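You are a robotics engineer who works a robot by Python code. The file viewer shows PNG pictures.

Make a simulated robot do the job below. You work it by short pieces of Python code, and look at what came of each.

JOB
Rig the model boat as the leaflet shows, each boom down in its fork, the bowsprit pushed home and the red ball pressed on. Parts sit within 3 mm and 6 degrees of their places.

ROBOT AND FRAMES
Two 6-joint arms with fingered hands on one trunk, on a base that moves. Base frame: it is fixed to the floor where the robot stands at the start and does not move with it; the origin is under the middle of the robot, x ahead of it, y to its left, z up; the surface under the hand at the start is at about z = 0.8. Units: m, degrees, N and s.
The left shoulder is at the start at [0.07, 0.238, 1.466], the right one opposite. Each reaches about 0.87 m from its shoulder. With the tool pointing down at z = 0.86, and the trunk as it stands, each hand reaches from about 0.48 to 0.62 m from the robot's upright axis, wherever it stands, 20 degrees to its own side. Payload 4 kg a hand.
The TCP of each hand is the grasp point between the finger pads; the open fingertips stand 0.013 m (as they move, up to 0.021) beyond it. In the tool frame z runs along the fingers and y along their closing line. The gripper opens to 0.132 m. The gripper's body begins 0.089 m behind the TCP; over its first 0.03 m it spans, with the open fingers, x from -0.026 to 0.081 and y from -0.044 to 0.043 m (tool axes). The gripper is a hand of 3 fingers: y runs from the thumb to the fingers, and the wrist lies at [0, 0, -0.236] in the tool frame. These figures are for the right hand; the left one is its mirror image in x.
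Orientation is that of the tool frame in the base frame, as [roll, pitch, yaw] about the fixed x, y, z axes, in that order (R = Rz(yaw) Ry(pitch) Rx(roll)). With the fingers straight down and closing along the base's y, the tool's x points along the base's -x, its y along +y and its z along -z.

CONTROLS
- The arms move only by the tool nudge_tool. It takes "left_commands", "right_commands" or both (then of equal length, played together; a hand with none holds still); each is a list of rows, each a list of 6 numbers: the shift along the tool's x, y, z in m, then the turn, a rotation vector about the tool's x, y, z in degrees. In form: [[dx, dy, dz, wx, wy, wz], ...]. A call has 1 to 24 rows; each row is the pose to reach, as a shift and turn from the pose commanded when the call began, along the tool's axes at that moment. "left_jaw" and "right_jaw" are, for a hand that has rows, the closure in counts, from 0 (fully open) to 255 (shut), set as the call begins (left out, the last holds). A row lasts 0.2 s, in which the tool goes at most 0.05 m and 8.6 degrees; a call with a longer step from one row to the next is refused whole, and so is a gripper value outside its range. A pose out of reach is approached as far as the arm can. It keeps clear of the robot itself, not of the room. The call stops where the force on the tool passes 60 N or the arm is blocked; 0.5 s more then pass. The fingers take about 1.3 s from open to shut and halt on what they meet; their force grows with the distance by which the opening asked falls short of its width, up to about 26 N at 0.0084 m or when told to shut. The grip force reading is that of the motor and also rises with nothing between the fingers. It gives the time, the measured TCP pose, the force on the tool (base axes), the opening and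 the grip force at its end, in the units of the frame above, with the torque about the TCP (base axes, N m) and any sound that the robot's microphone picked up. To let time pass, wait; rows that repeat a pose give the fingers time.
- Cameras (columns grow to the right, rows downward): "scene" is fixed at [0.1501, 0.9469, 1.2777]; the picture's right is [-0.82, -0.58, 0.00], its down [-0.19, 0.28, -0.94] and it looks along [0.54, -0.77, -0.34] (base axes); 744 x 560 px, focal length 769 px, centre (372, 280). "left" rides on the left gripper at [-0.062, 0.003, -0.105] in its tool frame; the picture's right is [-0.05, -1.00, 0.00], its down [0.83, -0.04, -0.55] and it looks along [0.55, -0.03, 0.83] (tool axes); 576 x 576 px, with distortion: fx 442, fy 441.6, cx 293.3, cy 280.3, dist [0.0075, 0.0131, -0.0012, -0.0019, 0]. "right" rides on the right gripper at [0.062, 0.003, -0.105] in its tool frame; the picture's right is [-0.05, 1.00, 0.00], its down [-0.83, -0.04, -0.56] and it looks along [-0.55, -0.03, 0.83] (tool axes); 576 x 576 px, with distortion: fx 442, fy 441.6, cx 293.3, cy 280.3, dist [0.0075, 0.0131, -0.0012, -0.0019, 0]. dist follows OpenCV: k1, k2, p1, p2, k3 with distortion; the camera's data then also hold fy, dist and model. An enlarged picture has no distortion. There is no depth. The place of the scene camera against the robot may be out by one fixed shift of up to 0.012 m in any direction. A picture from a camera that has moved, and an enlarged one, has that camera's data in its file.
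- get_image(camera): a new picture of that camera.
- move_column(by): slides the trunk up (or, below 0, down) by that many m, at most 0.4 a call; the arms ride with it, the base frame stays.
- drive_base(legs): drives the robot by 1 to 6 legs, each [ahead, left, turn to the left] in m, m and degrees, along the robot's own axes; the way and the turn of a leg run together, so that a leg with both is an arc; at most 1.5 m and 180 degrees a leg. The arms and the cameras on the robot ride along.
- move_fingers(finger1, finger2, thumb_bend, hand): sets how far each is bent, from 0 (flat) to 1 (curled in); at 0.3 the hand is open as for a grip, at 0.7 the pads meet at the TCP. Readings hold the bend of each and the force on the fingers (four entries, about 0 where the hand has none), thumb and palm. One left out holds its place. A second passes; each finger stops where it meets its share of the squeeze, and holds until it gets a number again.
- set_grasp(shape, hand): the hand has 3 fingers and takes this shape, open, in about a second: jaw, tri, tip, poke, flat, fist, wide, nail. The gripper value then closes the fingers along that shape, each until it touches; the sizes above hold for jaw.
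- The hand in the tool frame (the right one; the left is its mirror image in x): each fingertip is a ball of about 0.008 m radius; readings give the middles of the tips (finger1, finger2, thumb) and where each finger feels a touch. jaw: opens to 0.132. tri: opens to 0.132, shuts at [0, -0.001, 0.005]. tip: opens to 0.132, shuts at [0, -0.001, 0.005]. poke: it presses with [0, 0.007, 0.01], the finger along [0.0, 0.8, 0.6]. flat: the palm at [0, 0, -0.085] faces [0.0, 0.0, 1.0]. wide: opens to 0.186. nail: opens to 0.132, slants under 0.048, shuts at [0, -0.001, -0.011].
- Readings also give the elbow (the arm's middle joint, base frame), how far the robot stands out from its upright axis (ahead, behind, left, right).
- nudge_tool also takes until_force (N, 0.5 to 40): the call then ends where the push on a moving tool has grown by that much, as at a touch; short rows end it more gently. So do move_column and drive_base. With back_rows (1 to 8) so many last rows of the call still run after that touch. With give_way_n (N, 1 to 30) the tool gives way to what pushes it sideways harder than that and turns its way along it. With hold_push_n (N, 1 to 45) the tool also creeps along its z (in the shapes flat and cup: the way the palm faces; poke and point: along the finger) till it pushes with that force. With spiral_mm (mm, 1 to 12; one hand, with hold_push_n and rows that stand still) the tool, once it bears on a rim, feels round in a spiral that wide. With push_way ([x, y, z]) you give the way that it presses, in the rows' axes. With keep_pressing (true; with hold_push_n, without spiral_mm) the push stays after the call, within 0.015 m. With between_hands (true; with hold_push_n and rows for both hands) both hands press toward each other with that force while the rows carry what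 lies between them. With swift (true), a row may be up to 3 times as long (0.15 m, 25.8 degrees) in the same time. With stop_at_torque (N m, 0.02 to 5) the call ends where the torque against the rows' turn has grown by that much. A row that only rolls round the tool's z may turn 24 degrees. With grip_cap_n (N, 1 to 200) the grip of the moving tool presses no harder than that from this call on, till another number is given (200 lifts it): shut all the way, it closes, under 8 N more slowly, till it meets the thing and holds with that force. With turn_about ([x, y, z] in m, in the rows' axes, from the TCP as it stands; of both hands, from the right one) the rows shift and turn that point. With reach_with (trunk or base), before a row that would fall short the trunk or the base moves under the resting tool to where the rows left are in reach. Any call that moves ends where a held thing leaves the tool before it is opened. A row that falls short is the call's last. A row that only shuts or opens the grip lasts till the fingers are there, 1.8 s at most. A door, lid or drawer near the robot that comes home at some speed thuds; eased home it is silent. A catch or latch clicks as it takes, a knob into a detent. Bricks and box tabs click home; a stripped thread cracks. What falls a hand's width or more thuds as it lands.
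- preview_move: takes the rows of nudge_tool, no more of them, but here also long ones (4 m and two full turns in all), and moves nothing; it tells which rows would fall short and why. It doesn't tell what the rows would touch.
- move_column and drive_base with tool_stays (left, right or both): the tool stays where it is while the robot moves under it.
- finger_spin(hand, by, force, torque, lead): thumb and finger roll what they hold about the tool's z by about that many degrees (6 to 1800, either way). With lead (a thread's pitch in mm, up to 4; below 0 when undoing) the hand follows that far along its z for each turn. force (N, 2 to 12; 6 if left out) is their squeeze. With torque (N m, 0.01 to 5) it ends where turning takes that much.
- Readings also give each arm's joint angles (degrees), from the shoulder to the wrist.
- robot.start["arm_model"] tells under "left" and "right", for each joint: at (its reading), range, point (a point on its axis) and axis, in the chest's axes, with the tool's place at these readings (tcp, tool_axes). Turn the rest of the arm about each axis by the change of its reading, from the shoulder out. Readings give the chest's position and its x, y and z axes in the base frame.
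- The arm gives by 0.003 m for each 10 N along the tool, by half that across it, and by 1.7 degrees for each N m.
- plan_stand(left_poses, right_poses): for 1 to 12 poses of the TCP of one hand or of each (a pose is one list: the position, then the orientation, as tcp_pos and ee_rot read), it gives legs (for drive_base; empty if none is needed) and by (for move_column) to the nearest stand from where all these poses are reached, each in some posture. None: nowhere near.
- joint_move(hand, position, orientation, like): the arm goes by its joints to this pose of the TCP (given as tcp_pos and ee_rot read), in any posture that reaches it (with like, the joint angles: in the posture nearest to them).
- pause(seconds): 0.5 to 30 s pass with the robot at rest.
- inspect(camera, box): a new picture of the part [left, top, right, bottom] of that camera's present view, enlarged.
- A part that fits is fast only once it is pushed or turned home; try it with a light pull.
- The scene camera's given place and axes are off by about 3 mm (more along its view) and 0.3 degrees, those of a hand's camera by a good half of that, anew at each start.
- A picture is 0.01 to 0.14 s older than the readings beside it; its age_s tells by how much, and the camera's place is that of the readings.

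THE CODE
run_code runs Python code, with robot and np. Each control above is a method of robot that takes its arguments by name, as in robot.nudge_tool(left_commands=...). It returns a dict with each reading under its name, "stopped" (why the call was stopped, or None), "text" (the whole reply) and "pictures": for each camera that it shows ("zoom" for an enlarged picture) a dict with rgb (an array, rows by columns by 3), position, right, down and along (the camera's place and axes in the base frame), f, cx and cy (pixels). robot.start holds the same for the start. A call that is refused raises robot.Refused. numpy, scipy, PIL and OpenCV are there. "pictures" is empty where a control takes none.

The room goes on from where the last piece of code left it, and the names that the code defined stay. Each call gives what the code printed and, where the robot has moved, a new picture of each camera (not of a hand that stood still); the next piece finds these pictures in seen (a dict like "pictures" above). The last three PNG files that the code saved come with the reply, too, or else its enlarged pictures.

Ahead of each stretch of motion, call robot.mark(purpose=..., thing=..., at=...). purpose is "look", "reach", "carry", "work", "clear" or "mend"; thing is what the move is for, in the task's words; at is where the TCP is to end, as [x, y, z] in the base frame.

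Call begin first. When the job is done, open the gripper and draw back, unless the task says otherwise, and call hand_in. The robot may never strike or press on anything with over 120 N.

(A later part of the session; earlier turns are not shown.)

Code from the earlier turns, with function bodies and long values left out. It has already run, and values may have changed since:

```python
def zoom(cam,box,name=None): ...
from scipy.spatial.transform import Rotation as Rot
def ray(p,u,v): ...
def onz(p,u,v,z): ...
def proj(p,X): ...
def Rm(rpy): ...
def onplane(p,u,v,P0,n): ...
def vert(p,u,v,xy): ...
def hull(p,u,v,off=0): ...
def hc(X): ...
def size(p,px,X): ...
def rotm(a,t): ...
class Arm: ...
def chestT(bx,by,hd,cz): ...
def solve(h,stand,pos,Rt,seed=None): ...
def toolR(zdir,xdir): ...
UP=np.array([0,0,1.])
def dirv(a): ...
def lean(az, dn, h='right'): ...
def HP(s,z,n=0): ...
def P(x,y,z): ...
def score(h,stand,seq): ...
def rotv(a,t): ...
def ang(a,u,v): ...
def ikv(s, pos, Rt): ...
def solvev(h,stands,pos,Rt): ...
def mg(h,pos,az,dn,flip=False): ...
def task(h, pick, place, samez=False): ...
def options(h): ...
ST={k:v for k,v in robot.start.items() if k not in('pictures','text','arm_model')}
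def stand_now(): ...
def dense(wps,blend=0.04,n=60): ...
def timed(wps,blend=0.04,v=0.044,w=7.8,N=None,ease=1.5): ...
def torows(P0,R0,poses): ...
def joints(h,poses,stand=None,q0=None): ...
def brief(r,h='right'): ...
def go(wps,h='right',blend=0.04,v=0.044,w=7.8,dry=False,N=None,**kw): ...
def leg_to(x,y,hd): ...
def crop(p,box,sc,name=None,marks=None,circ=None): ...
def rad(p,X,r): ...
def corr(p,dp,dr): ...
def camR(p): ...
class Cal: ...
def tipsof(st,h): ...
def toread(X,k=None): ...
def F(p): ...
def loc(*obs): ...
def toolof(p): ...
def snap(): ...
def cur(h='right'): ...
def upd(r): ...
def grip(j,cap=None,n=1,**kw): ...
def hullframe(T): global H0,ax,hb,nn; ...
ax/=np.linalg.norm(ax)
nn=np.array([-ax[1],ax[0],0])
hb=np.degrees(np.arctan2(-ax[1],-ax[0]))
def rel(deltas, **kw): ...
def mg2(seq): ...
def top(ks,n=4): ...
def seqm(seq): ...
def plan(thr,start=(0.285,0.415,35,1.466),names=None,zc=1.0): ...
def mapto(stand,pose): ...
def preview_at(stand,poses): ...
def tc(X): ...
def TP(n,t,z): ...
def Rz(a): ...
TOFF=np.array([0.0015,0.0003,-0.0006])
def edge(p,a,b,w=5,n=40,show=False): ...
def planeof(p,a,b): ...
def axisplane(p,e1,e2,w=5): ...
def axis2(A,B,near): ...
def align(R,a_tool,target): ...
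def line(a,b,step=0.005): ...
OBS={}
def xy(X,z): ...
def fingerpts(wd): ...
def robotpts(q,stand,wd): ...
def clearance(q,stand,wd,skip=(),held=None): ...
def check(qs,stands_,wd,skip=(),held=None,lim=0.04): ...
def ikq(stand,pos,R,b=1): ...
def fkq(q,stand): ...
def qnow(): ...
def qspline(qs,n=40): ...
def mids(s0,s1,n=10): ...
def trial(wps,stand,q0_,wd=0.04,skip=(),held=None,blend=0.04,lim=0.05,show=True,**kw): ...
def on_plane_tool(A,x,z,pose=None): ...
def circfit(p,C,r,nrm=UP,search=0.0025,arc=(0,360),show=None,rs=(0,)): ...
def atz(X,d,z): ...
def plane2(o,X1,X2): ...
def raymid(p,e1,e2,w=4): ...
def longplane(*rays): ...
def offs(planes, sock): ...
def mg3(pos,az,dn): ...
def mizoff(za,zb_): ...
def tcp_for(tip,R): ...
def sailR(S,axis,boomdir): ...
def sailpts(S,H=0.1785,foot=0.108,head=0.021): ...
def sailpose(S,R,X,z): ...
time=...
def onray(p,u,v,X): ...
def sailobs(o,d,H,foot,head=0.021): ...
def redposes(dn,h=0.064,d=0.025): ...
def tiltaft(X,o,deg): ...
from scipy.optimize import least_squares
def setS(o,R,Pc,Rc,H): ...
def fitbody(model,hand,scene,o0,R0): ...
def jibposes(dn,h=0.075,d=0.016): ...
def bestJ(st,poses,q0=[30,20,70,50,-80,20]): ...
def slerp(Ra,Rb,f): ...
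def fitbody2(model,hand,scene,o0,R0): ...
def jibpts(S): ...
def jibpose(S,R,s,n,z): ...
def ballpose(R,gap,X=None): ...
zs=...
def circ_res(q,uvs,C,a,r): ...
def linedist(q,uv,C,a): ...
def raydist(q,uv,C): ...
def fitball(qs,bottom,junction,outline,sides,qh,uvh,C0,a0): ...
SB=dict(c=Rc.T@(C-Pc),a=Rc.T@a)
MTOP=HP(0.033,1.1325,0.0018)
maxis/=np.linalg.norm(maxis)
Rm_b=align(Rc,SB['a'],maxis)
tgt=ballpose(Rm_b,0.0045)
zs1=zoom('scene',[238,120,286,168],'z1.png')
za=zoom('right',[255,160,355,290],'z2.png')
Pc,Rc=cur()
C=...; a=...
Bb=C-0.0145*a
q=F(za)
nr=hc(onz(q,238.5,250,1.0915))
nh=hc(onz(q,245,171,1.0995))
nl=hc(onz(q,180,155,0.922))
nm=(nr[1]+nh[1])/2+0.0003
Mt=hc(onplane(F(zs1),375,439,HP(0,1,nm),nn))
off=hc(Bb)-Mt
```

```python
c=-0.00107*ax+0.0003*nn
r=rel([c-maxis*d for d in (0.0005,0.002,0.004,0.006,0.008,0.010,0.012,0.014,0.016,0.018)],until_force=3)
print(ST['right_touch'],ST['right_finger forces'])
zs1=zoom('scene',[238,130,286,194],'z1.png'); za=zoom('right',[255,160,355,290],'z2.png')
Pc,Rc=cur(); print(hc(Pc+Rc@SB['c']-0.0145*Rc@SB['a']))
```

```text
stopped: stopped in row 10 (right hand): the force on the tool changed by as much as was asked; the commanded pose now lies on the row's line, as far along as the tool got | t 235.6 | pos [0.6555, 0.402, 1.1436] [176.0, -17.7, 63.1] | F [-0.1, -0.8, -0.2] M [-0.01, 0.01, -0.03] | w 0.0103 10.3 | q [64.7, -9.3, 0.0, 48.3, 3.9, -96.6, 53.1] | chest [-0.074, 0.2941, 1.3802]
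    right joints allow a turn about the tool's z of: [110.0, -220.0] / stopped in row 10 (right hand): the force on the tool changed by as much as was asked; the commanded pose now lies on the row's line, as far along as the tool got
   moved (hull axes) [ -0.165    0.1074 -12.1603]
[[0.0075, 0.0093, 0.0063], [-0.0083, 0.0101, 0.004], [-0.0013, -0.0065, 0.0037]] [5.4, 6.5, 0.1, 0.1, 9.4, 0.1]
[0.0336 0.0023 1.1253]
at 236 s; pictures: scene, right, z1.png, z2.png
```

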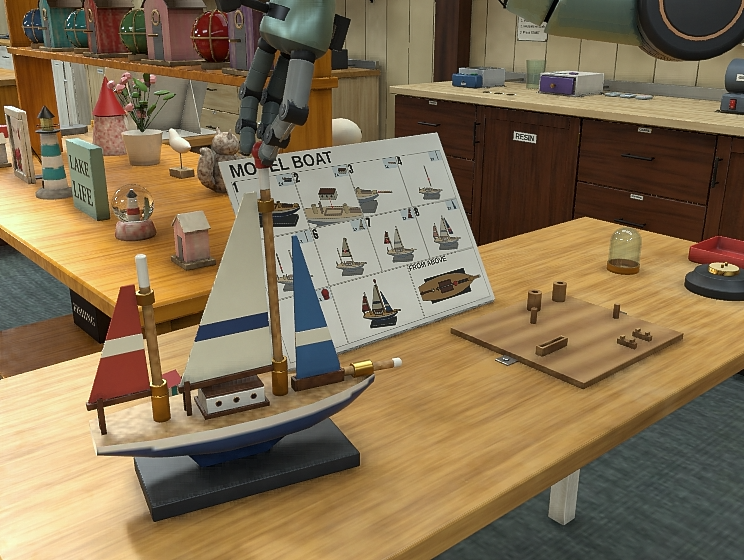

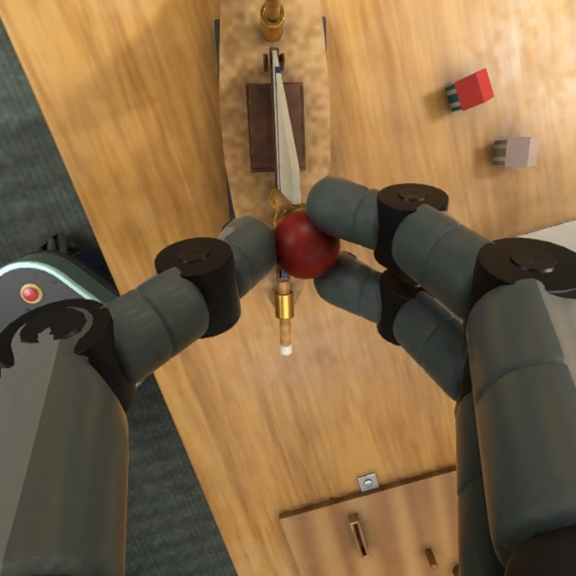

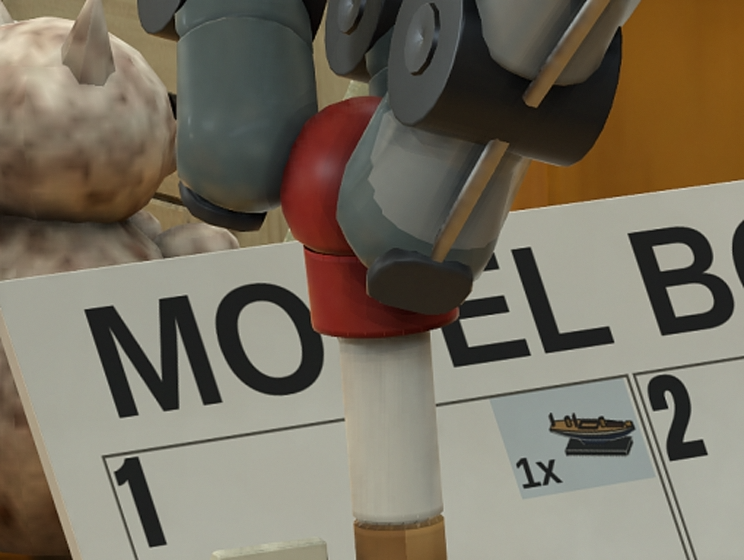

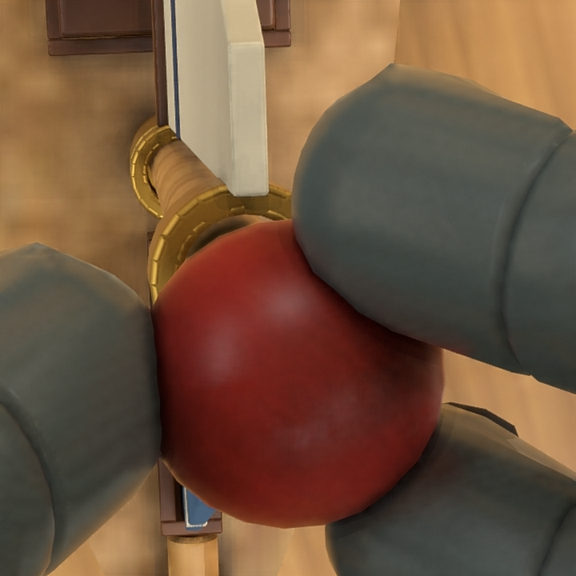

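```python
robot.mark(purpose='work',thing='red ball',at=[float(x) for x in cur()[0]-0.002*UP])
r=rel([-maxis*d for d in (0.001,0.002,0.003,0.004,0.005,0.006,0.007,0.007,0.007)],until_force=12,right_jaw=255,grip_cap_n=20)
print(ST['right_touch'],ST['right_finger forces'],r.get('heard'),r.get('right_mean force'))
zs1=zoom('scene',[238,130,286,194],'z1.png'); za=zoom('right',[255,160,355,290],'z2.png')
Pc,Rc=cur(); print(hc(Pc+Rc@SB['c']-0.0145*Rc@SB['a']))
```

```text
stopped: None | t 237.6 | pos [0.655, 0.4035, 1.1411] [175.6, -18.2, 63.3] | F [-0.5, 0.3, 9.1] M [0.02, -0.07, -0.01] | w 0.0099 20.4 | q [64.3, -9.3, 0.0, 48.6, 3.8, -96.1, 53.0] | chest [-0.0756, 0.2938, 1.3797]
    right joints allow a turn about the tool's z of: [120.0, -220.0] / heard: snap
   moved (hull axes) [ 1.7787 -0.2701 -1.6364]
[[0.0078, 0.01, 0.0054], [-0.0084, 0.0107, 0.004], [-0.0003, -0.0057, 0.0023]] [13.3, 11.3, 0.0, 0.0, 18.5, 0.0] snap [0.5, 0.12, 9.04]
[0.0353 0.0021 1.1237]
at 238 s; pictures: scene, z1.png, z2.png
```

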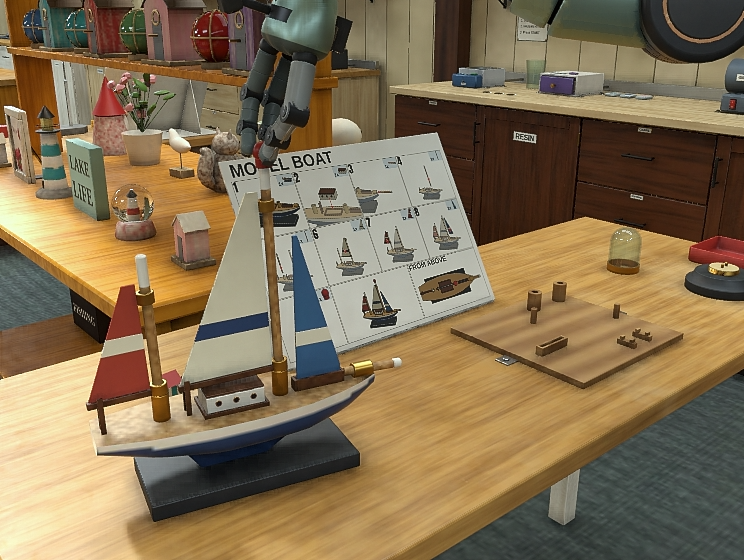

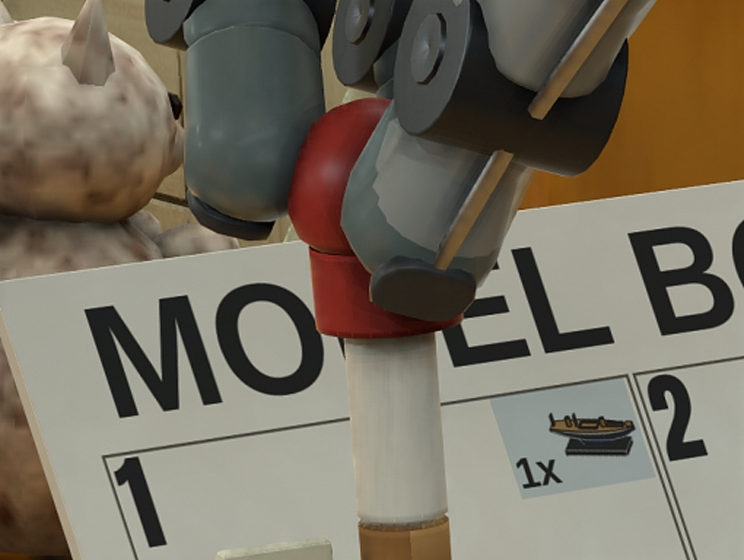

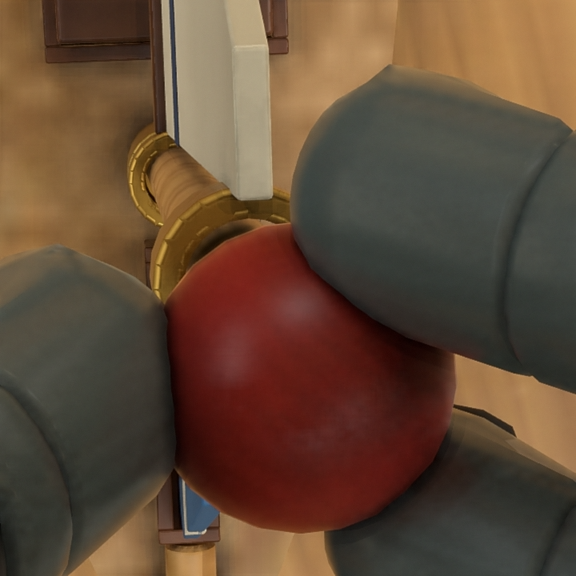

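```python
robot.mark(purpose='clear',thing='red ball',at=[float(x) for x in cur()[0]+0.04*UP])
r=rel([maxis*d for d in (0.002,0.0035,0.004,0.004,0.004)],right_jaw=180)
print(ST['right_finger forces'],ST['right_width'])
zs1=zoom('scene',[238,130,286,194],'z1.png'); za=zoom('right',[245,270,325,370],'z2.png'); zs=zoom('scene',[335,340,410,395],'z3.png')
```

```text
stopped: None | t 238.8 | pos [0.6549, 0.4026, 1.1387] [176.0, -17.8, 63.3] | F [0.3, -0.4, -0.4] M [0.01, 0.04, 0.0] | w 0.0391 0.2 | q [64.3, -9.3, 0.0, 48.5, 3.8, -96.5, 53.0] | chest [-0.0751, 0.2939, 1.3798]
    right joints allow a turn about the tool's z of: [120.0, -220.0]
   moved (hull axes) [-1.8868 -0.0803 -3.0026]
[0.1, 0.0, 0.0, 0.0, 0.0, 0.0] 0.0391
at 239 s; pictures: scene, right, z1.png, z2.png, z3.png
```

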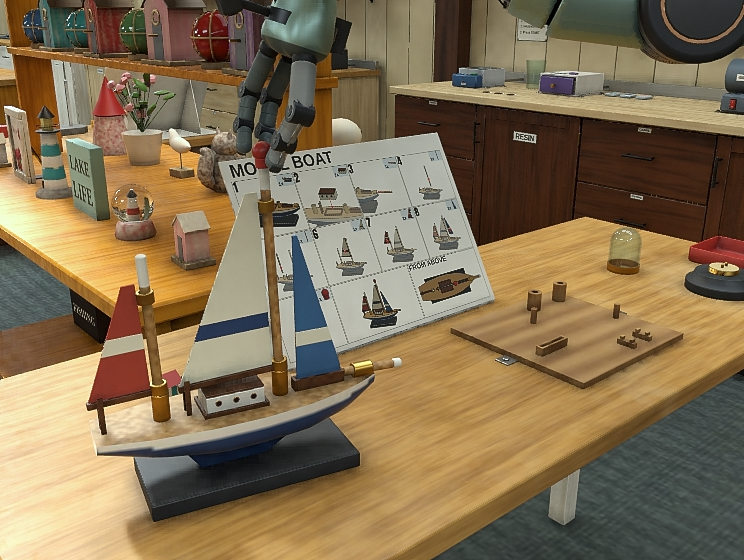

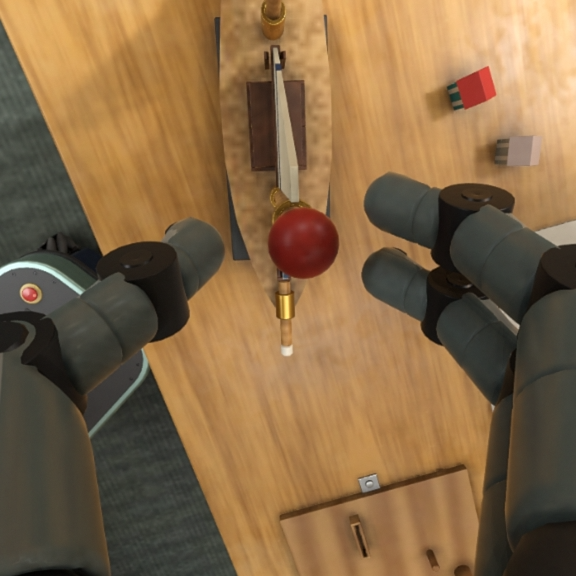

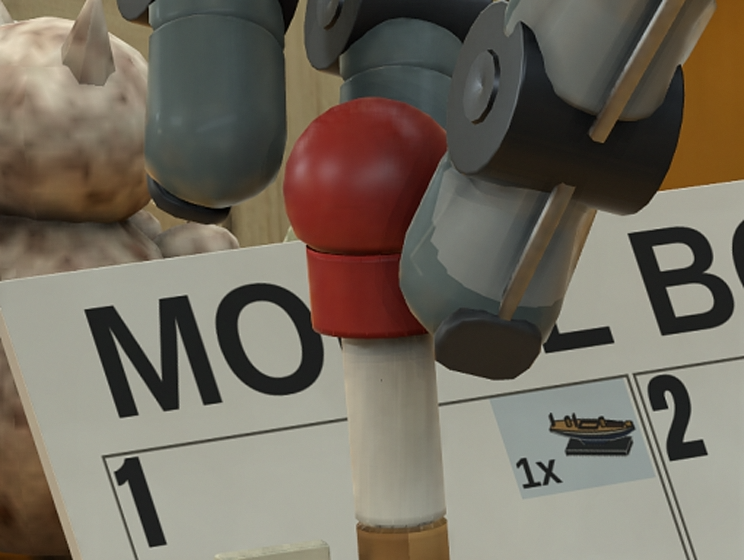

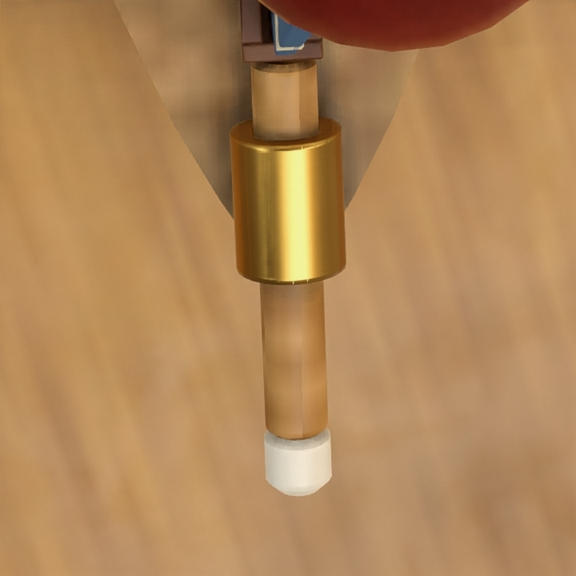

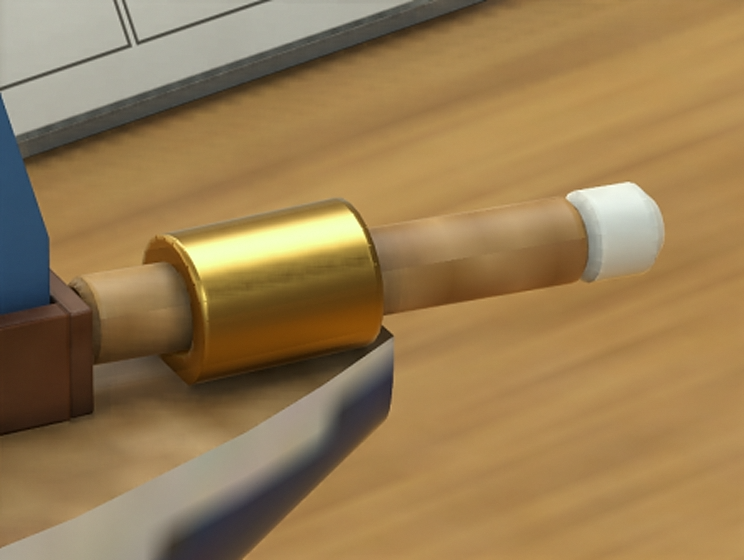

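```python
BT=loc((za,298,488),(zs,648,228)); print(hc(BT)); BT2=loc((za,297,437),(zs,583,238)); print(hc(BT2))
zs0=zoom('scene',[80,330,410,530]); 
OBS['ball']=(np.array([MTOP+maxis*0.005]),0.0105)
OBS['sprit']=(np.array([HP(s_,BT[2],0) for s_ in np.linspace(0.113,hc(BT)[0]-0.005,20)]),0.0053)
Rs=lean(hb,25); thumb=np.array([0,-0.009,0.004])+TOFF
def pushpose(gap): return (BT+ax*(gap+0.008)-Rs@thumb,Rs)
preS=pushpose(0.016); print(preS[0])
Pc,Rc=cur()
W=[(Pc+UP*0.04+0.003*ax,Rc),(Pc+UP*0.03+0.10*ax,slerp(Rc,Rs,0.25)),(preS[0]+0.035*ax+UP*0.06,slerp(Rc,Rs,0.9)),preS]
ps,J=trial([cur()]+W,stand_now(),qnow(),wd=0.04,blend=0.035,lim=0.06,v=0.036)
t=robot.preview_move(right_commands=torows(*cur(),ps+[pushpose(-0.006)]))['text']; print(t[:100])
check(joints('right',[pushpose(0)],stand_now(),J[-1,:6]),stand_now(),0.002,(),None,0.06)
```

```text
[ 0.1826 -0.0009  0.888 ]
[ 0.1739 -0.0008  0.8884]
[0.5782 0.2449 0.8881]
14 rows; min margin 6.6 max j2 24.0 max dq [ 8.  5. 15. 10.  9. 12.]
[[  65.  -10.   48.    4.  -97.   53.   13.]
 [  55.   -5.   72.   10. -107.   53.    8.]
 [  33.    9.   95.   33.  -98.   55.   17.]
 [  20.   17.   97.   46.  -80.   52.   35.]
 [   6.   24.   87.   72.  -55.   30.   47.]
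 [  11.   17.   64.   85.  -50.    4.   40.]]
  clearance mm: {'ball': (9, 0), 'fittings': (16, 13), 'main': (17, 0), 'sprit': (20, 13), 'white': (45, 0), 'whiterings': (47, 0), 'hull': (50, 13)}
every row is in reach
right fingertips at the last pose, as now bent (base frame): [[0.618, 0.258, 0
  clearance mm: {'fittings': (-6, 0), 'sprit': (-2, 0), 'hull': (32, 0)}
at 239 s; pictures: scene, 582_zoom.png
```

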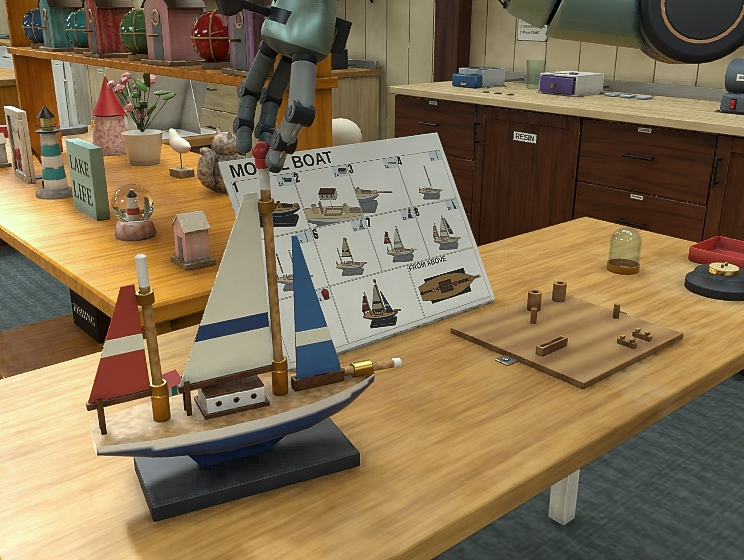

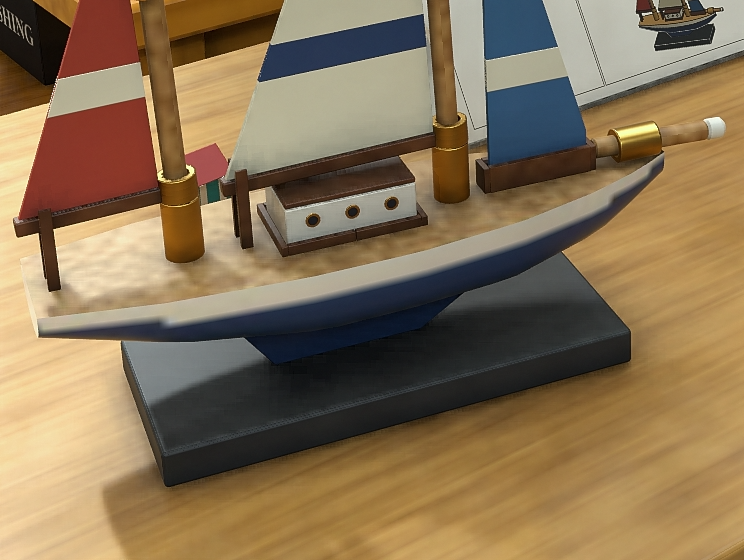

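```python
r=go([W[0],(Pc+UP*0.04+0.05*ax,slerp(Rc,Rs,0.12))],blend=0.02,v=0.03)
if not r['stopped']:
    robot.mark(purpose='reach',thing='bowsprit',at=[float(x) for x in pushpose(0)[0]])
    W2=[(Pc+0.13*ax-UP*0.03,slerp(Rc,Rs,0.45)),W[2],preS]
    ps,J=trial([cur()]+W2,stand_now(),qnow(),wd=0.04,blend=0.05,lim=0.06,v=0.036)
    r=go(W2,blend=0.05,v=0.036,right_jaw=255,grip_cap_n=20); time.sleep(0.3); snap()
    Pc2,Rc2=cur(); Tt=Pc2+Rc2@(np.array(ST['right_fingertips'][2])+TOFF); print(hc(Tt),hc(BT),ST['right_fingertips'],ST['right_finger forces'])
    za=zoom('right',[210,90,390,310],'z1.png'); zs=zoom('scene',[360,325,460,400],'z2.png')
```

```text
stopped: None | t 240.3 | pos [0.6299, 0.3581, 1.1801] [176.2, -23.6, 62.8] | F [0.3, 1.4, -0.2] M [0.02, 0.04, -0.02] | w 0.0384 0.1 | q [55.7, -5.0, 0.0, 72.7, 10.4, -107.7, 53.4] | chest [-0.0749, 0.2939, 1.3798]
    right joints allow a turn about the tool's z of: [110.0, -220.0]
12 rows; min margin 7.8 max j2 24.0 max dq [ 8.  5.  9.  9.  9. 12.]
[[  53.   -5.   76.   12. -107.   53.    8.]
 [  38.    4.   92.   26. -101.   55.   14.]
 [  24.   14.   98.   42.  -86.   54.   29.]
 [  13.   21.   95.   55.  -69.   46.   44.]
 [   6.   24.   86.   72.  -55.   29.   47.]
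 [  11.   17.   64.   85.  -50.    4.   40.]]
  clearance mm: {'fittings': (16, 11), 'sprit': (20, 11), 'ball': (45, 0), 'hull': (50, 11), 'main': (55, 0)}
stopped: None | t 243.8 | pos [0.5805, 0.2444, 0.8901] [179.9, -65.0, 61.4] | F [0.2, 0.3, 0.5] M [0.01, -0.03, 0.01] | w 0.0001 20.2 | q [12.3, 17.8, 0.0, 63.4, 86.3, -50.8, 3.1] | chest [-0.0759, 0.293, 1.3796]
    right joints allow a turn about the tool's z of: [170.0, -170.0]
[0.2087 0.0066 0.8886] [ 0.1826 -0.0009  0.888 ] [[0.0124, 0.0038, 0.0038], [-0.0126, 0.0014, 0.0037], [0.0002, -0.0022, 0.0022]] [0.0, 0.0, 0.1, 0.0, 0.0, 0.1]
at 247 s; pictures: scene, right, z1.png, z2.png
```

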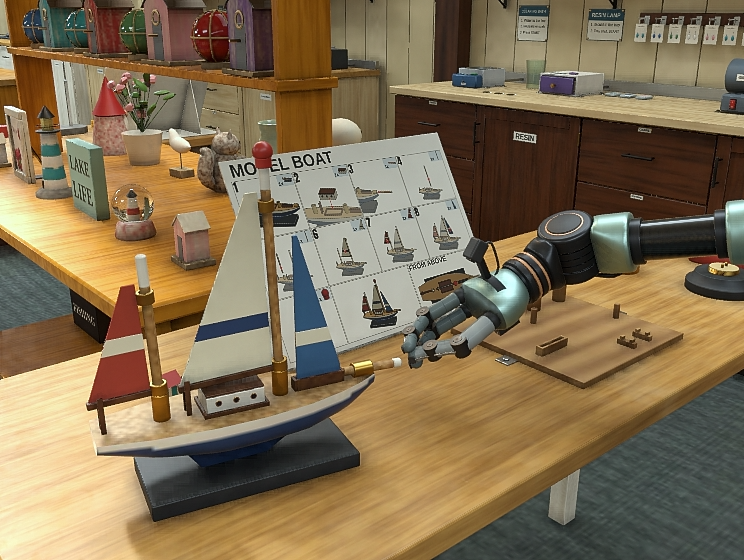

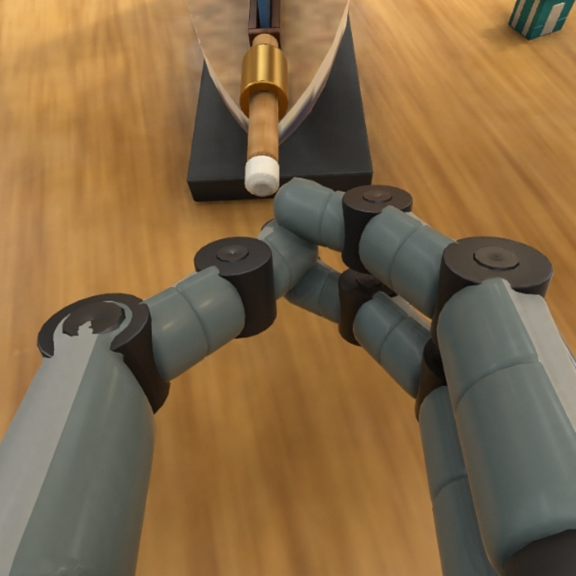

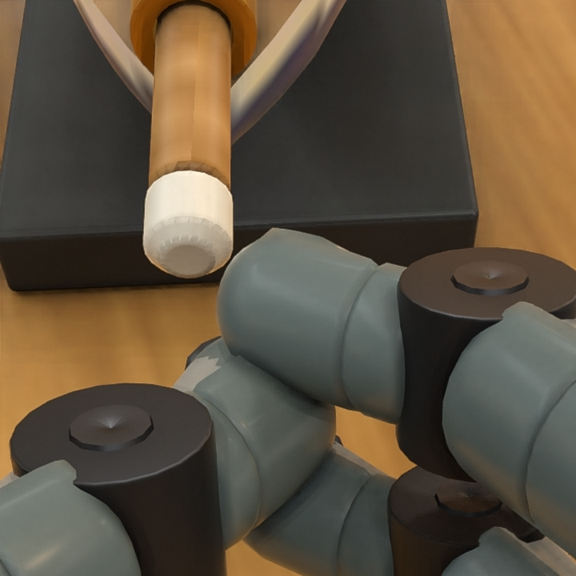

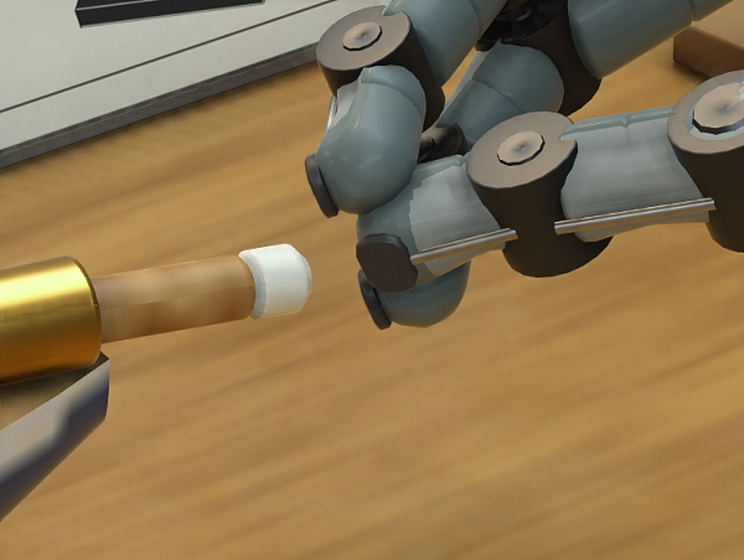

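```python
Pc,Rc=cur()
BTn=loc((za,188,258),(zs,303,279)); T1=Pc+Rc@(np.array(ST['right_fingertips'][0])+TOFF); print(hc(BTn),hc(T1))
d=hc(BTn)-hc(T1); lat=d[1]*nn+d[2]*UP; gap=-d[0]-0.008; print(gap,d)
robot.mark(purpose='work',thing='bowsprit',at=[float(x) for x in Pc+lat-ax*gap])
rows=[lat*0.5-ax*0.001,lat-ax*0.003,lat-ax*(gap-0.005)]+[lat-ax*(gap+x) for x in (-0.003,-0.001,0.001,0.002,0.003,0.004,0.005,0.006,0.007,0.007)]
r=rel(rows,until_force=10)
print(r.get('heard'),ST['right_finger forces'],ST['right_fingertips'],r.get('right_mean force'))
za=zoom('right',[210,90,390,310],'z1.png'); zs=zoom('scene',[335,330,435,405],'z2.png'); zs1=zoom('scene',[80,330,410,530],'z3.png')
dd=np.abs(zs1['rgb'].astype(int)-zs0['rgb'].astype(int)).sum(2); print('stand region diff',dd[340:490,120:500].mean())
```

```text
[ 0.1843 -0.0008  0.8874] [0.2021 0.0126 0.899 ]
0.009815393174132388 [-0.0178 -0.0134 -0.0116]
stopped: None | t 251.5 | pos [0.5737, 0.2624, 0.8738] [-179.9, -65.0, 61.3] | F [-1.8, -2.4, -1.0] M [0.04, -0.01, -0.01] | w 0.0001 19.8 | q [12.8, 15.0, 0.0, 61.3, 84.9, -49.5, 1.2] | chest [-0.076, 0.2925, 1.3796]
    right joints allow a turn about the tool's z of: [170.0, -170.0]
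   moved (hull axes) [-14.5487 -13.3258 -12.8884]
None [0.0, 0.1, 0.1, 0.0, 0.1, 0.0] [[0.0119, 0.0016, 0.003], [-0.0121, 0.0019, 0.005], [-0.0003, -0.0023, 0.0027]] None
stand region diff 7.560807017543859
at 255 s; pictures: scene, right, z1.png, z2.png, z3.png
```

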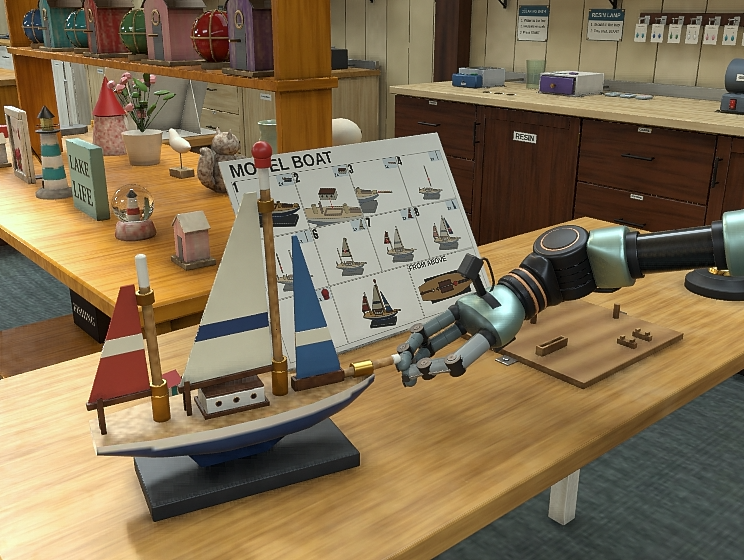

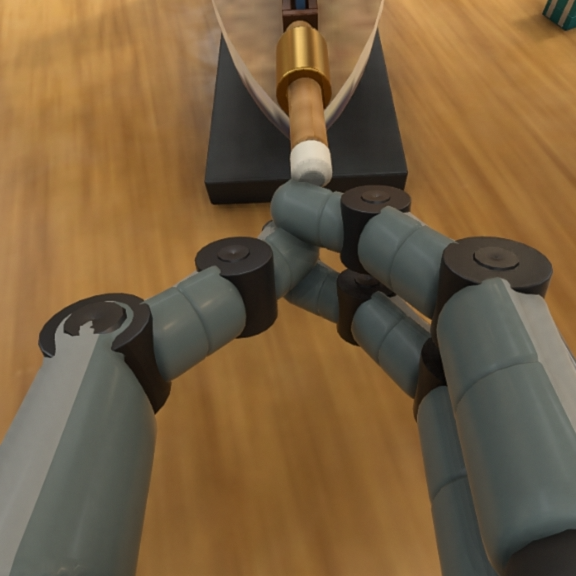

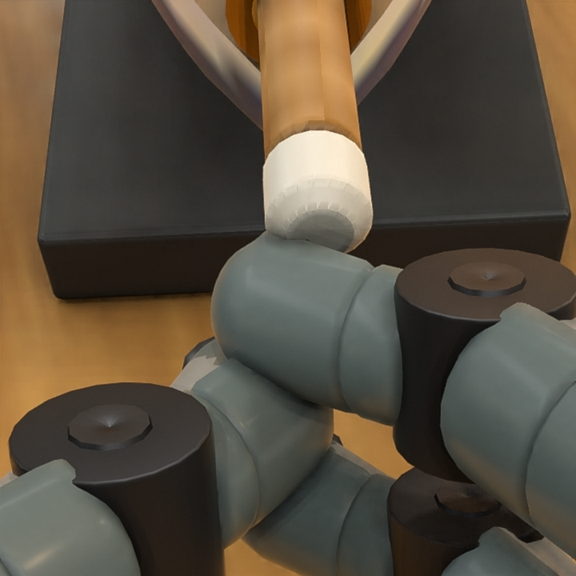

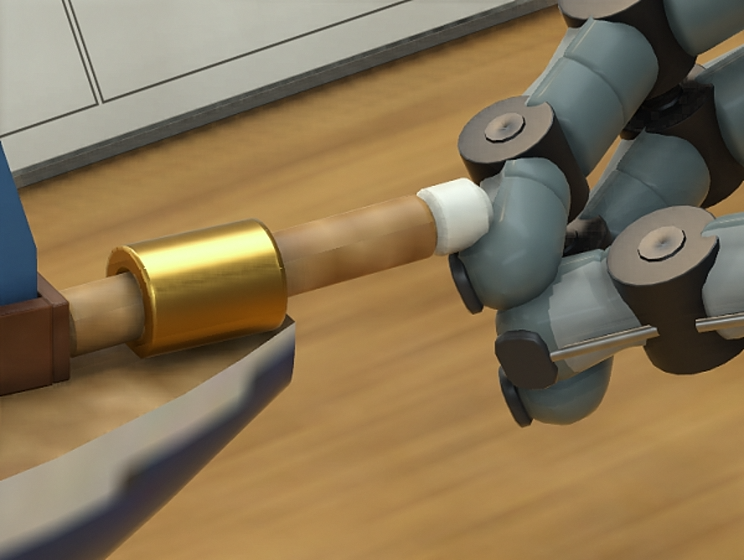

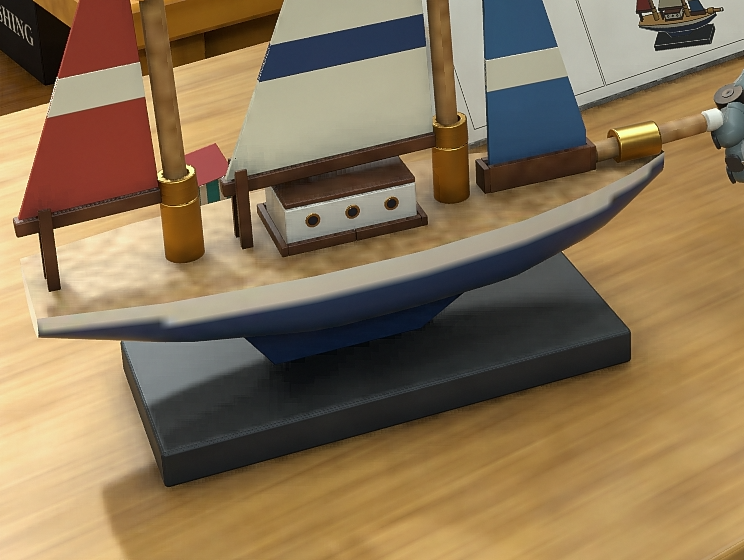

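```python
Pc,Rc=cur()
BTn=loc((za,319,231),(zs,484,211)); T1=loc((za,290,322),(zs,513,264)); print(hc(BTn),hc(T1),hc(Pc+Rc@(np.array(ST['right_fingertips'][0])+TOFF)))
dz=0.8893-T1[2]; dn_=-0.0003-hc(T1)[1]; print(dz,dn_)
lat=UP*float(np.clip(dz,0,0.006))+nn*float(np.clip(dn_,-0.003,0.003))
robot.mark(purpose='mend',thing='bowsprit',at=[float(x) for x in Pc+lat-ax*0.002])
rows=[ax*0.003+lat*0.2,ax*0.004+lat,ax*0.003+lat]+[lat-ax*x for x in (-0.001,0.001,0.002,0.003,0.004,0.005,0.005,0.005)]
r=rel(rows,until_force=11)
print(r.get('heard'),ST['right_finger forces'],ST['right_fingertips'],r.get('right_mean force'))
za=zoom('right',[210,90,390,310],'z1.png'); zs=zoom('scene',[335,330,435,405],'z2.png'); zs1=zoom('scene',[80,330,410,530],'z3.png')
```

```text
[0.184  0.0018 0.892 ] [ 0.1877 -0.0012  0.8835] [ 0.1885 -0.003   0.886 ]
0.005820451599131249 0.0008996728027920076
stopped: None | t 258.6 | pos [0.5786, 0.2654, 0.8821] [-180.0, -65.2, 61.3] | F [-3.8, -6.3, -2.6] M [0.05, 0.0, -0.02] | w 0.0001 19.8 | q [13.1, 15.0, 0.0, 62.2, 84.0, -49.6, 2.7] | chest [-0.0743, 0.2908, 1.3799]
    right joints allow a turn about the tool's z of: [170.0, -170.0]
   moved (hull axes) [-4.0886  2.4496  6.5865]
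None [0.0, 0.0, 0.0, 0.0, 0.1, 0.0] [[0.0119, 0.0016, 0.003], [-0.0121, 0.0019, 0.005], [-0.0001, -0.001, 0.0023]] [-2.93, -5.78, -3.52]
at 262 s; pictures: scene, right, z1.png, z2.png, z3.png
```

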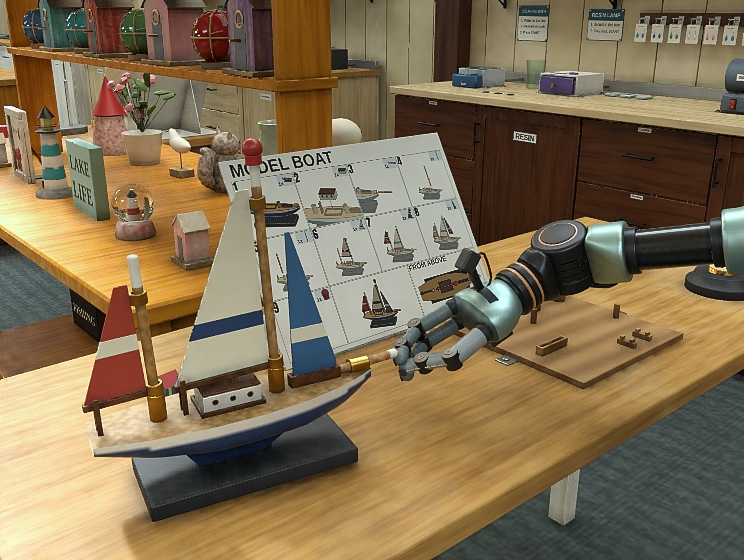

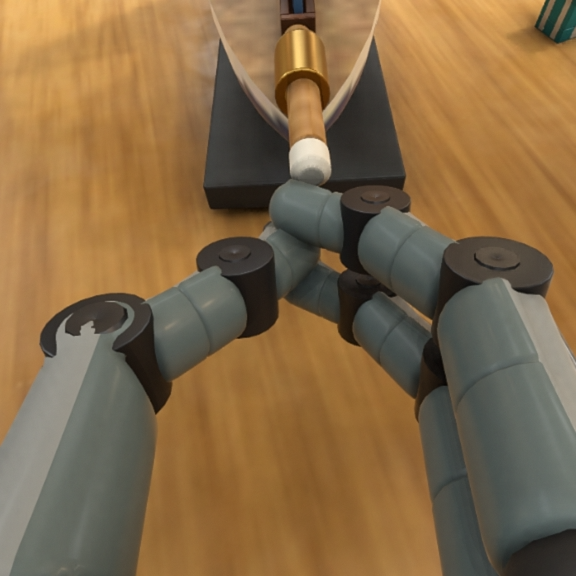

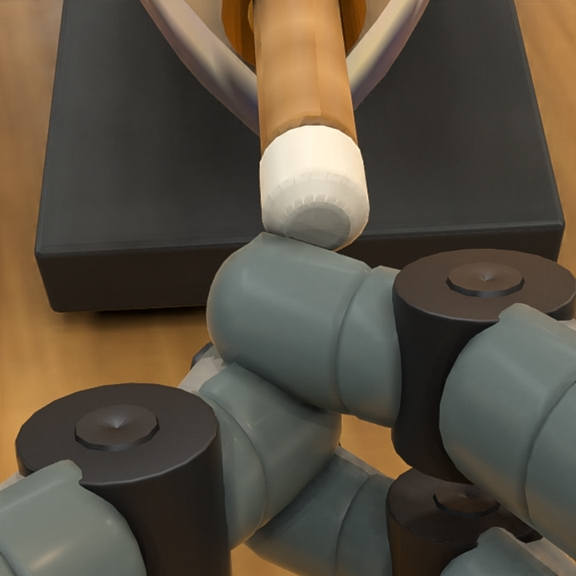

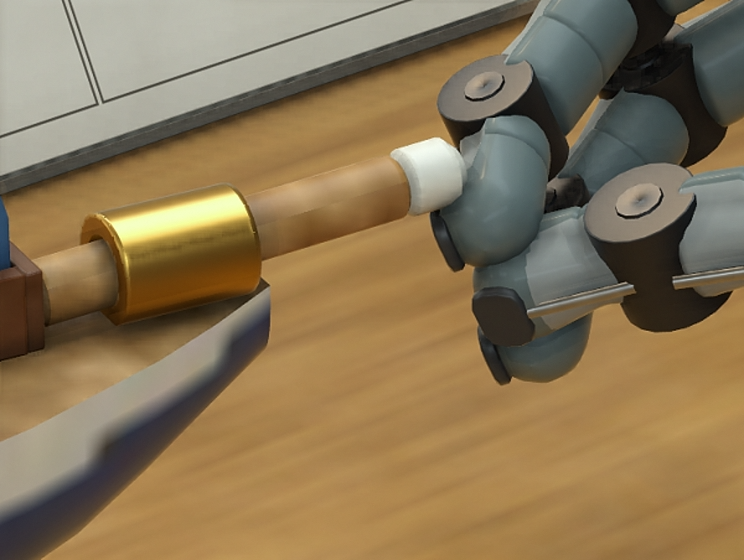

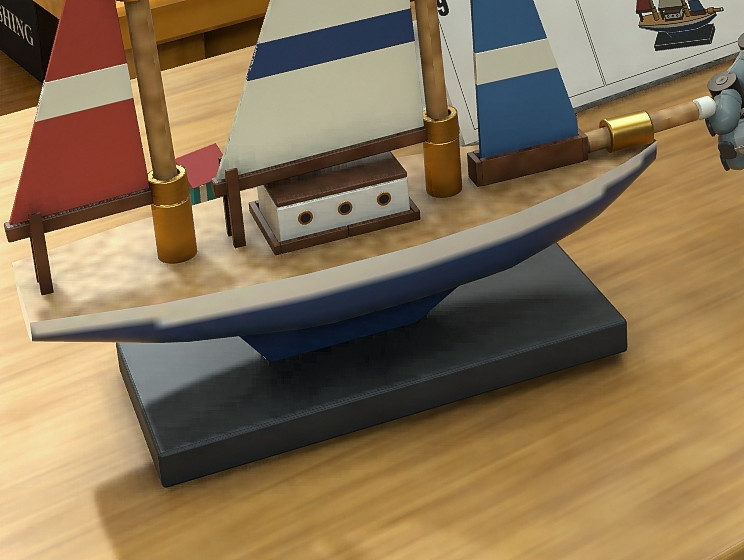

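```python
Pc,Rc=cur()
robot.mark(purpose='mend',thing='bowsprit',at=[float(x) for x in Pc-UP*0.007])
r=rel([-UP*x for x in (0.0007,0.0016,0.0026,0.0036,0.0046,0.0056,0.0065,0.007,0.007,0.007)],until_force=8)
print(r.get('heard'),r.get('right_mean force'))
za=zoom('right',[210,90,390,310],'z1.png'); zs=zoom('scene',[335,330,435,405],'z2.png'); zs1=zoom('scene',[80,330,410,530],'z3.png')
```

```text
stopped: None | t 265.1 | pos [0.5783, 0.2654, 0.8741] [-180.0, -65.2, 61.3] | F [-3.2, -5.5, -3.1] M [0.06, -0.04, -0.03] | w 0.0001 19.7 | q [13.7, 14.6, 0.0, 60.1, 84.9, -49.4, 0.7] | chest [-0.0745, 0.2908, 1.3799]
    right joints allow a turn about the tool's z of: [170.0, -170.0]
   moved (hull axes) [-0.5173 -0.9822 -7.0467]
None [-3.6, -5.51, -2.82]
at 269 s; pictures: scene, right, z1.png, z2.png, z3.png
```

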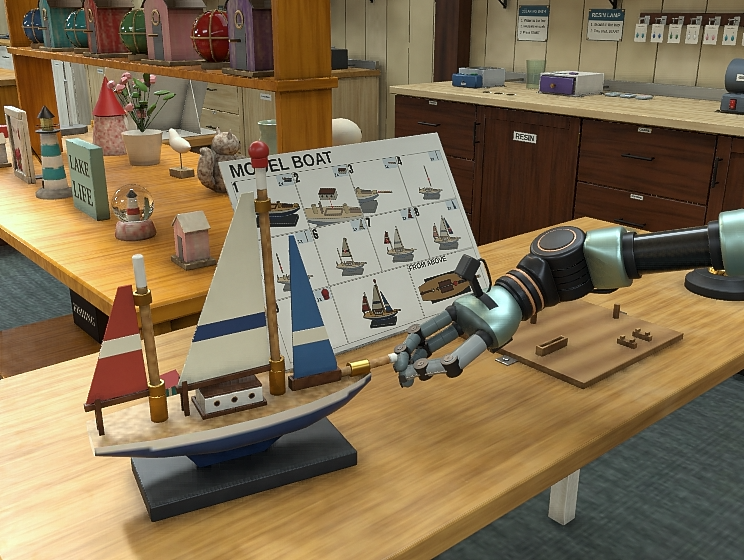

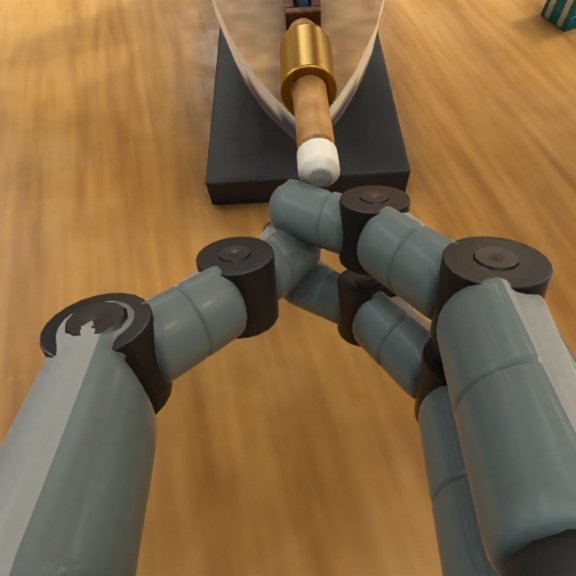

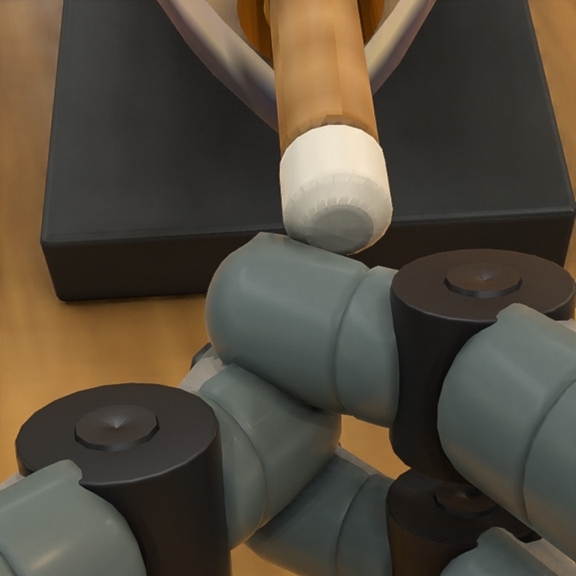

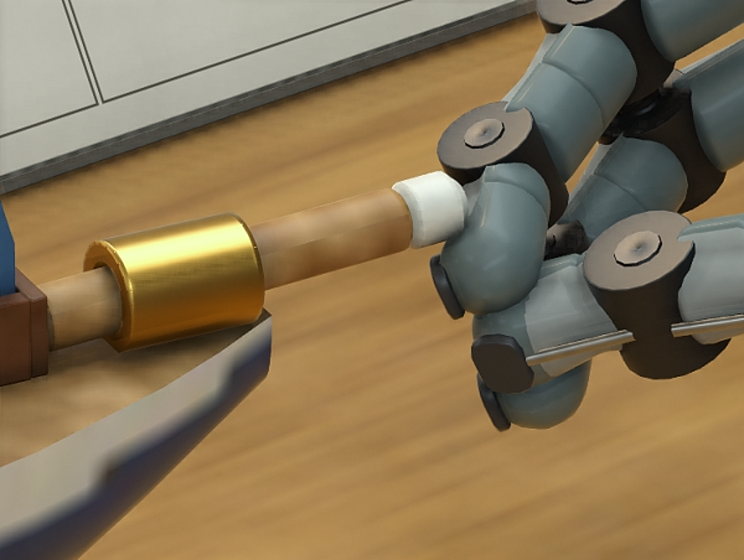

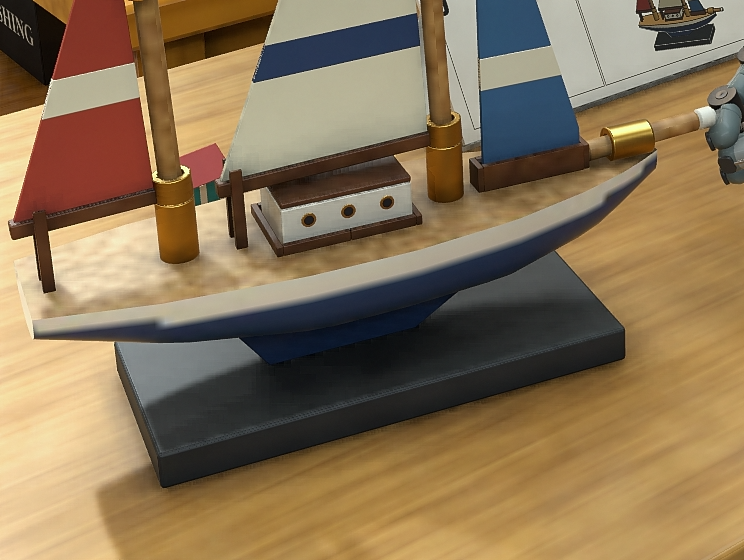

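```python
Pc,Rc=cur()
robot.mark(purpose='mend',thing='bowsprit',at=[float(x) for x in Pc+ax*0.008+UP*0.004])
r=rel([ax*0.0012,ax*0.0028,ax*0.005,ax*0.008,ax*0.010+UP*0.002+nn*0.002,ax*0.010+UP*0.004+nn*0.004])
time.sleep(0.3); snap()
print(ST['right_fingertips'])
za=zoom('right',[210,90,390,310],'z1.png'); zs=zoom('scene',[335,330,435,405],'z2.png'); zs1=zoom('scene',[80,330,410,530],'z3.png')
```

```text
stopped: None | t 271.1 | pos [0.5783, 0.2572, 0.8795] [-179.9, -65.2, 61.4] | F [-0.6, 0.1, -0.6] M [0.01, 0.02, -0.03] | w 0.0001 19.9 | q [13.0, 15.8, 0.0, 61.4, 85.5, -50.0, 1.4] | chest [-0.0743, 0.2926, 1.3806]
    right joints allow a turn about the tool's z of: [170.0, -170.0]
   moved (hull axes) [7.3828 4.9515 3.5177]
[[0.0123, 0.0029, 0.0041], [-0.0121, 0.0018, 0.0053], [-0.0001, -0.001, 0.0023]]
at 275 s; pictures: scene, right, z1.png, z2.png, z3.png
```

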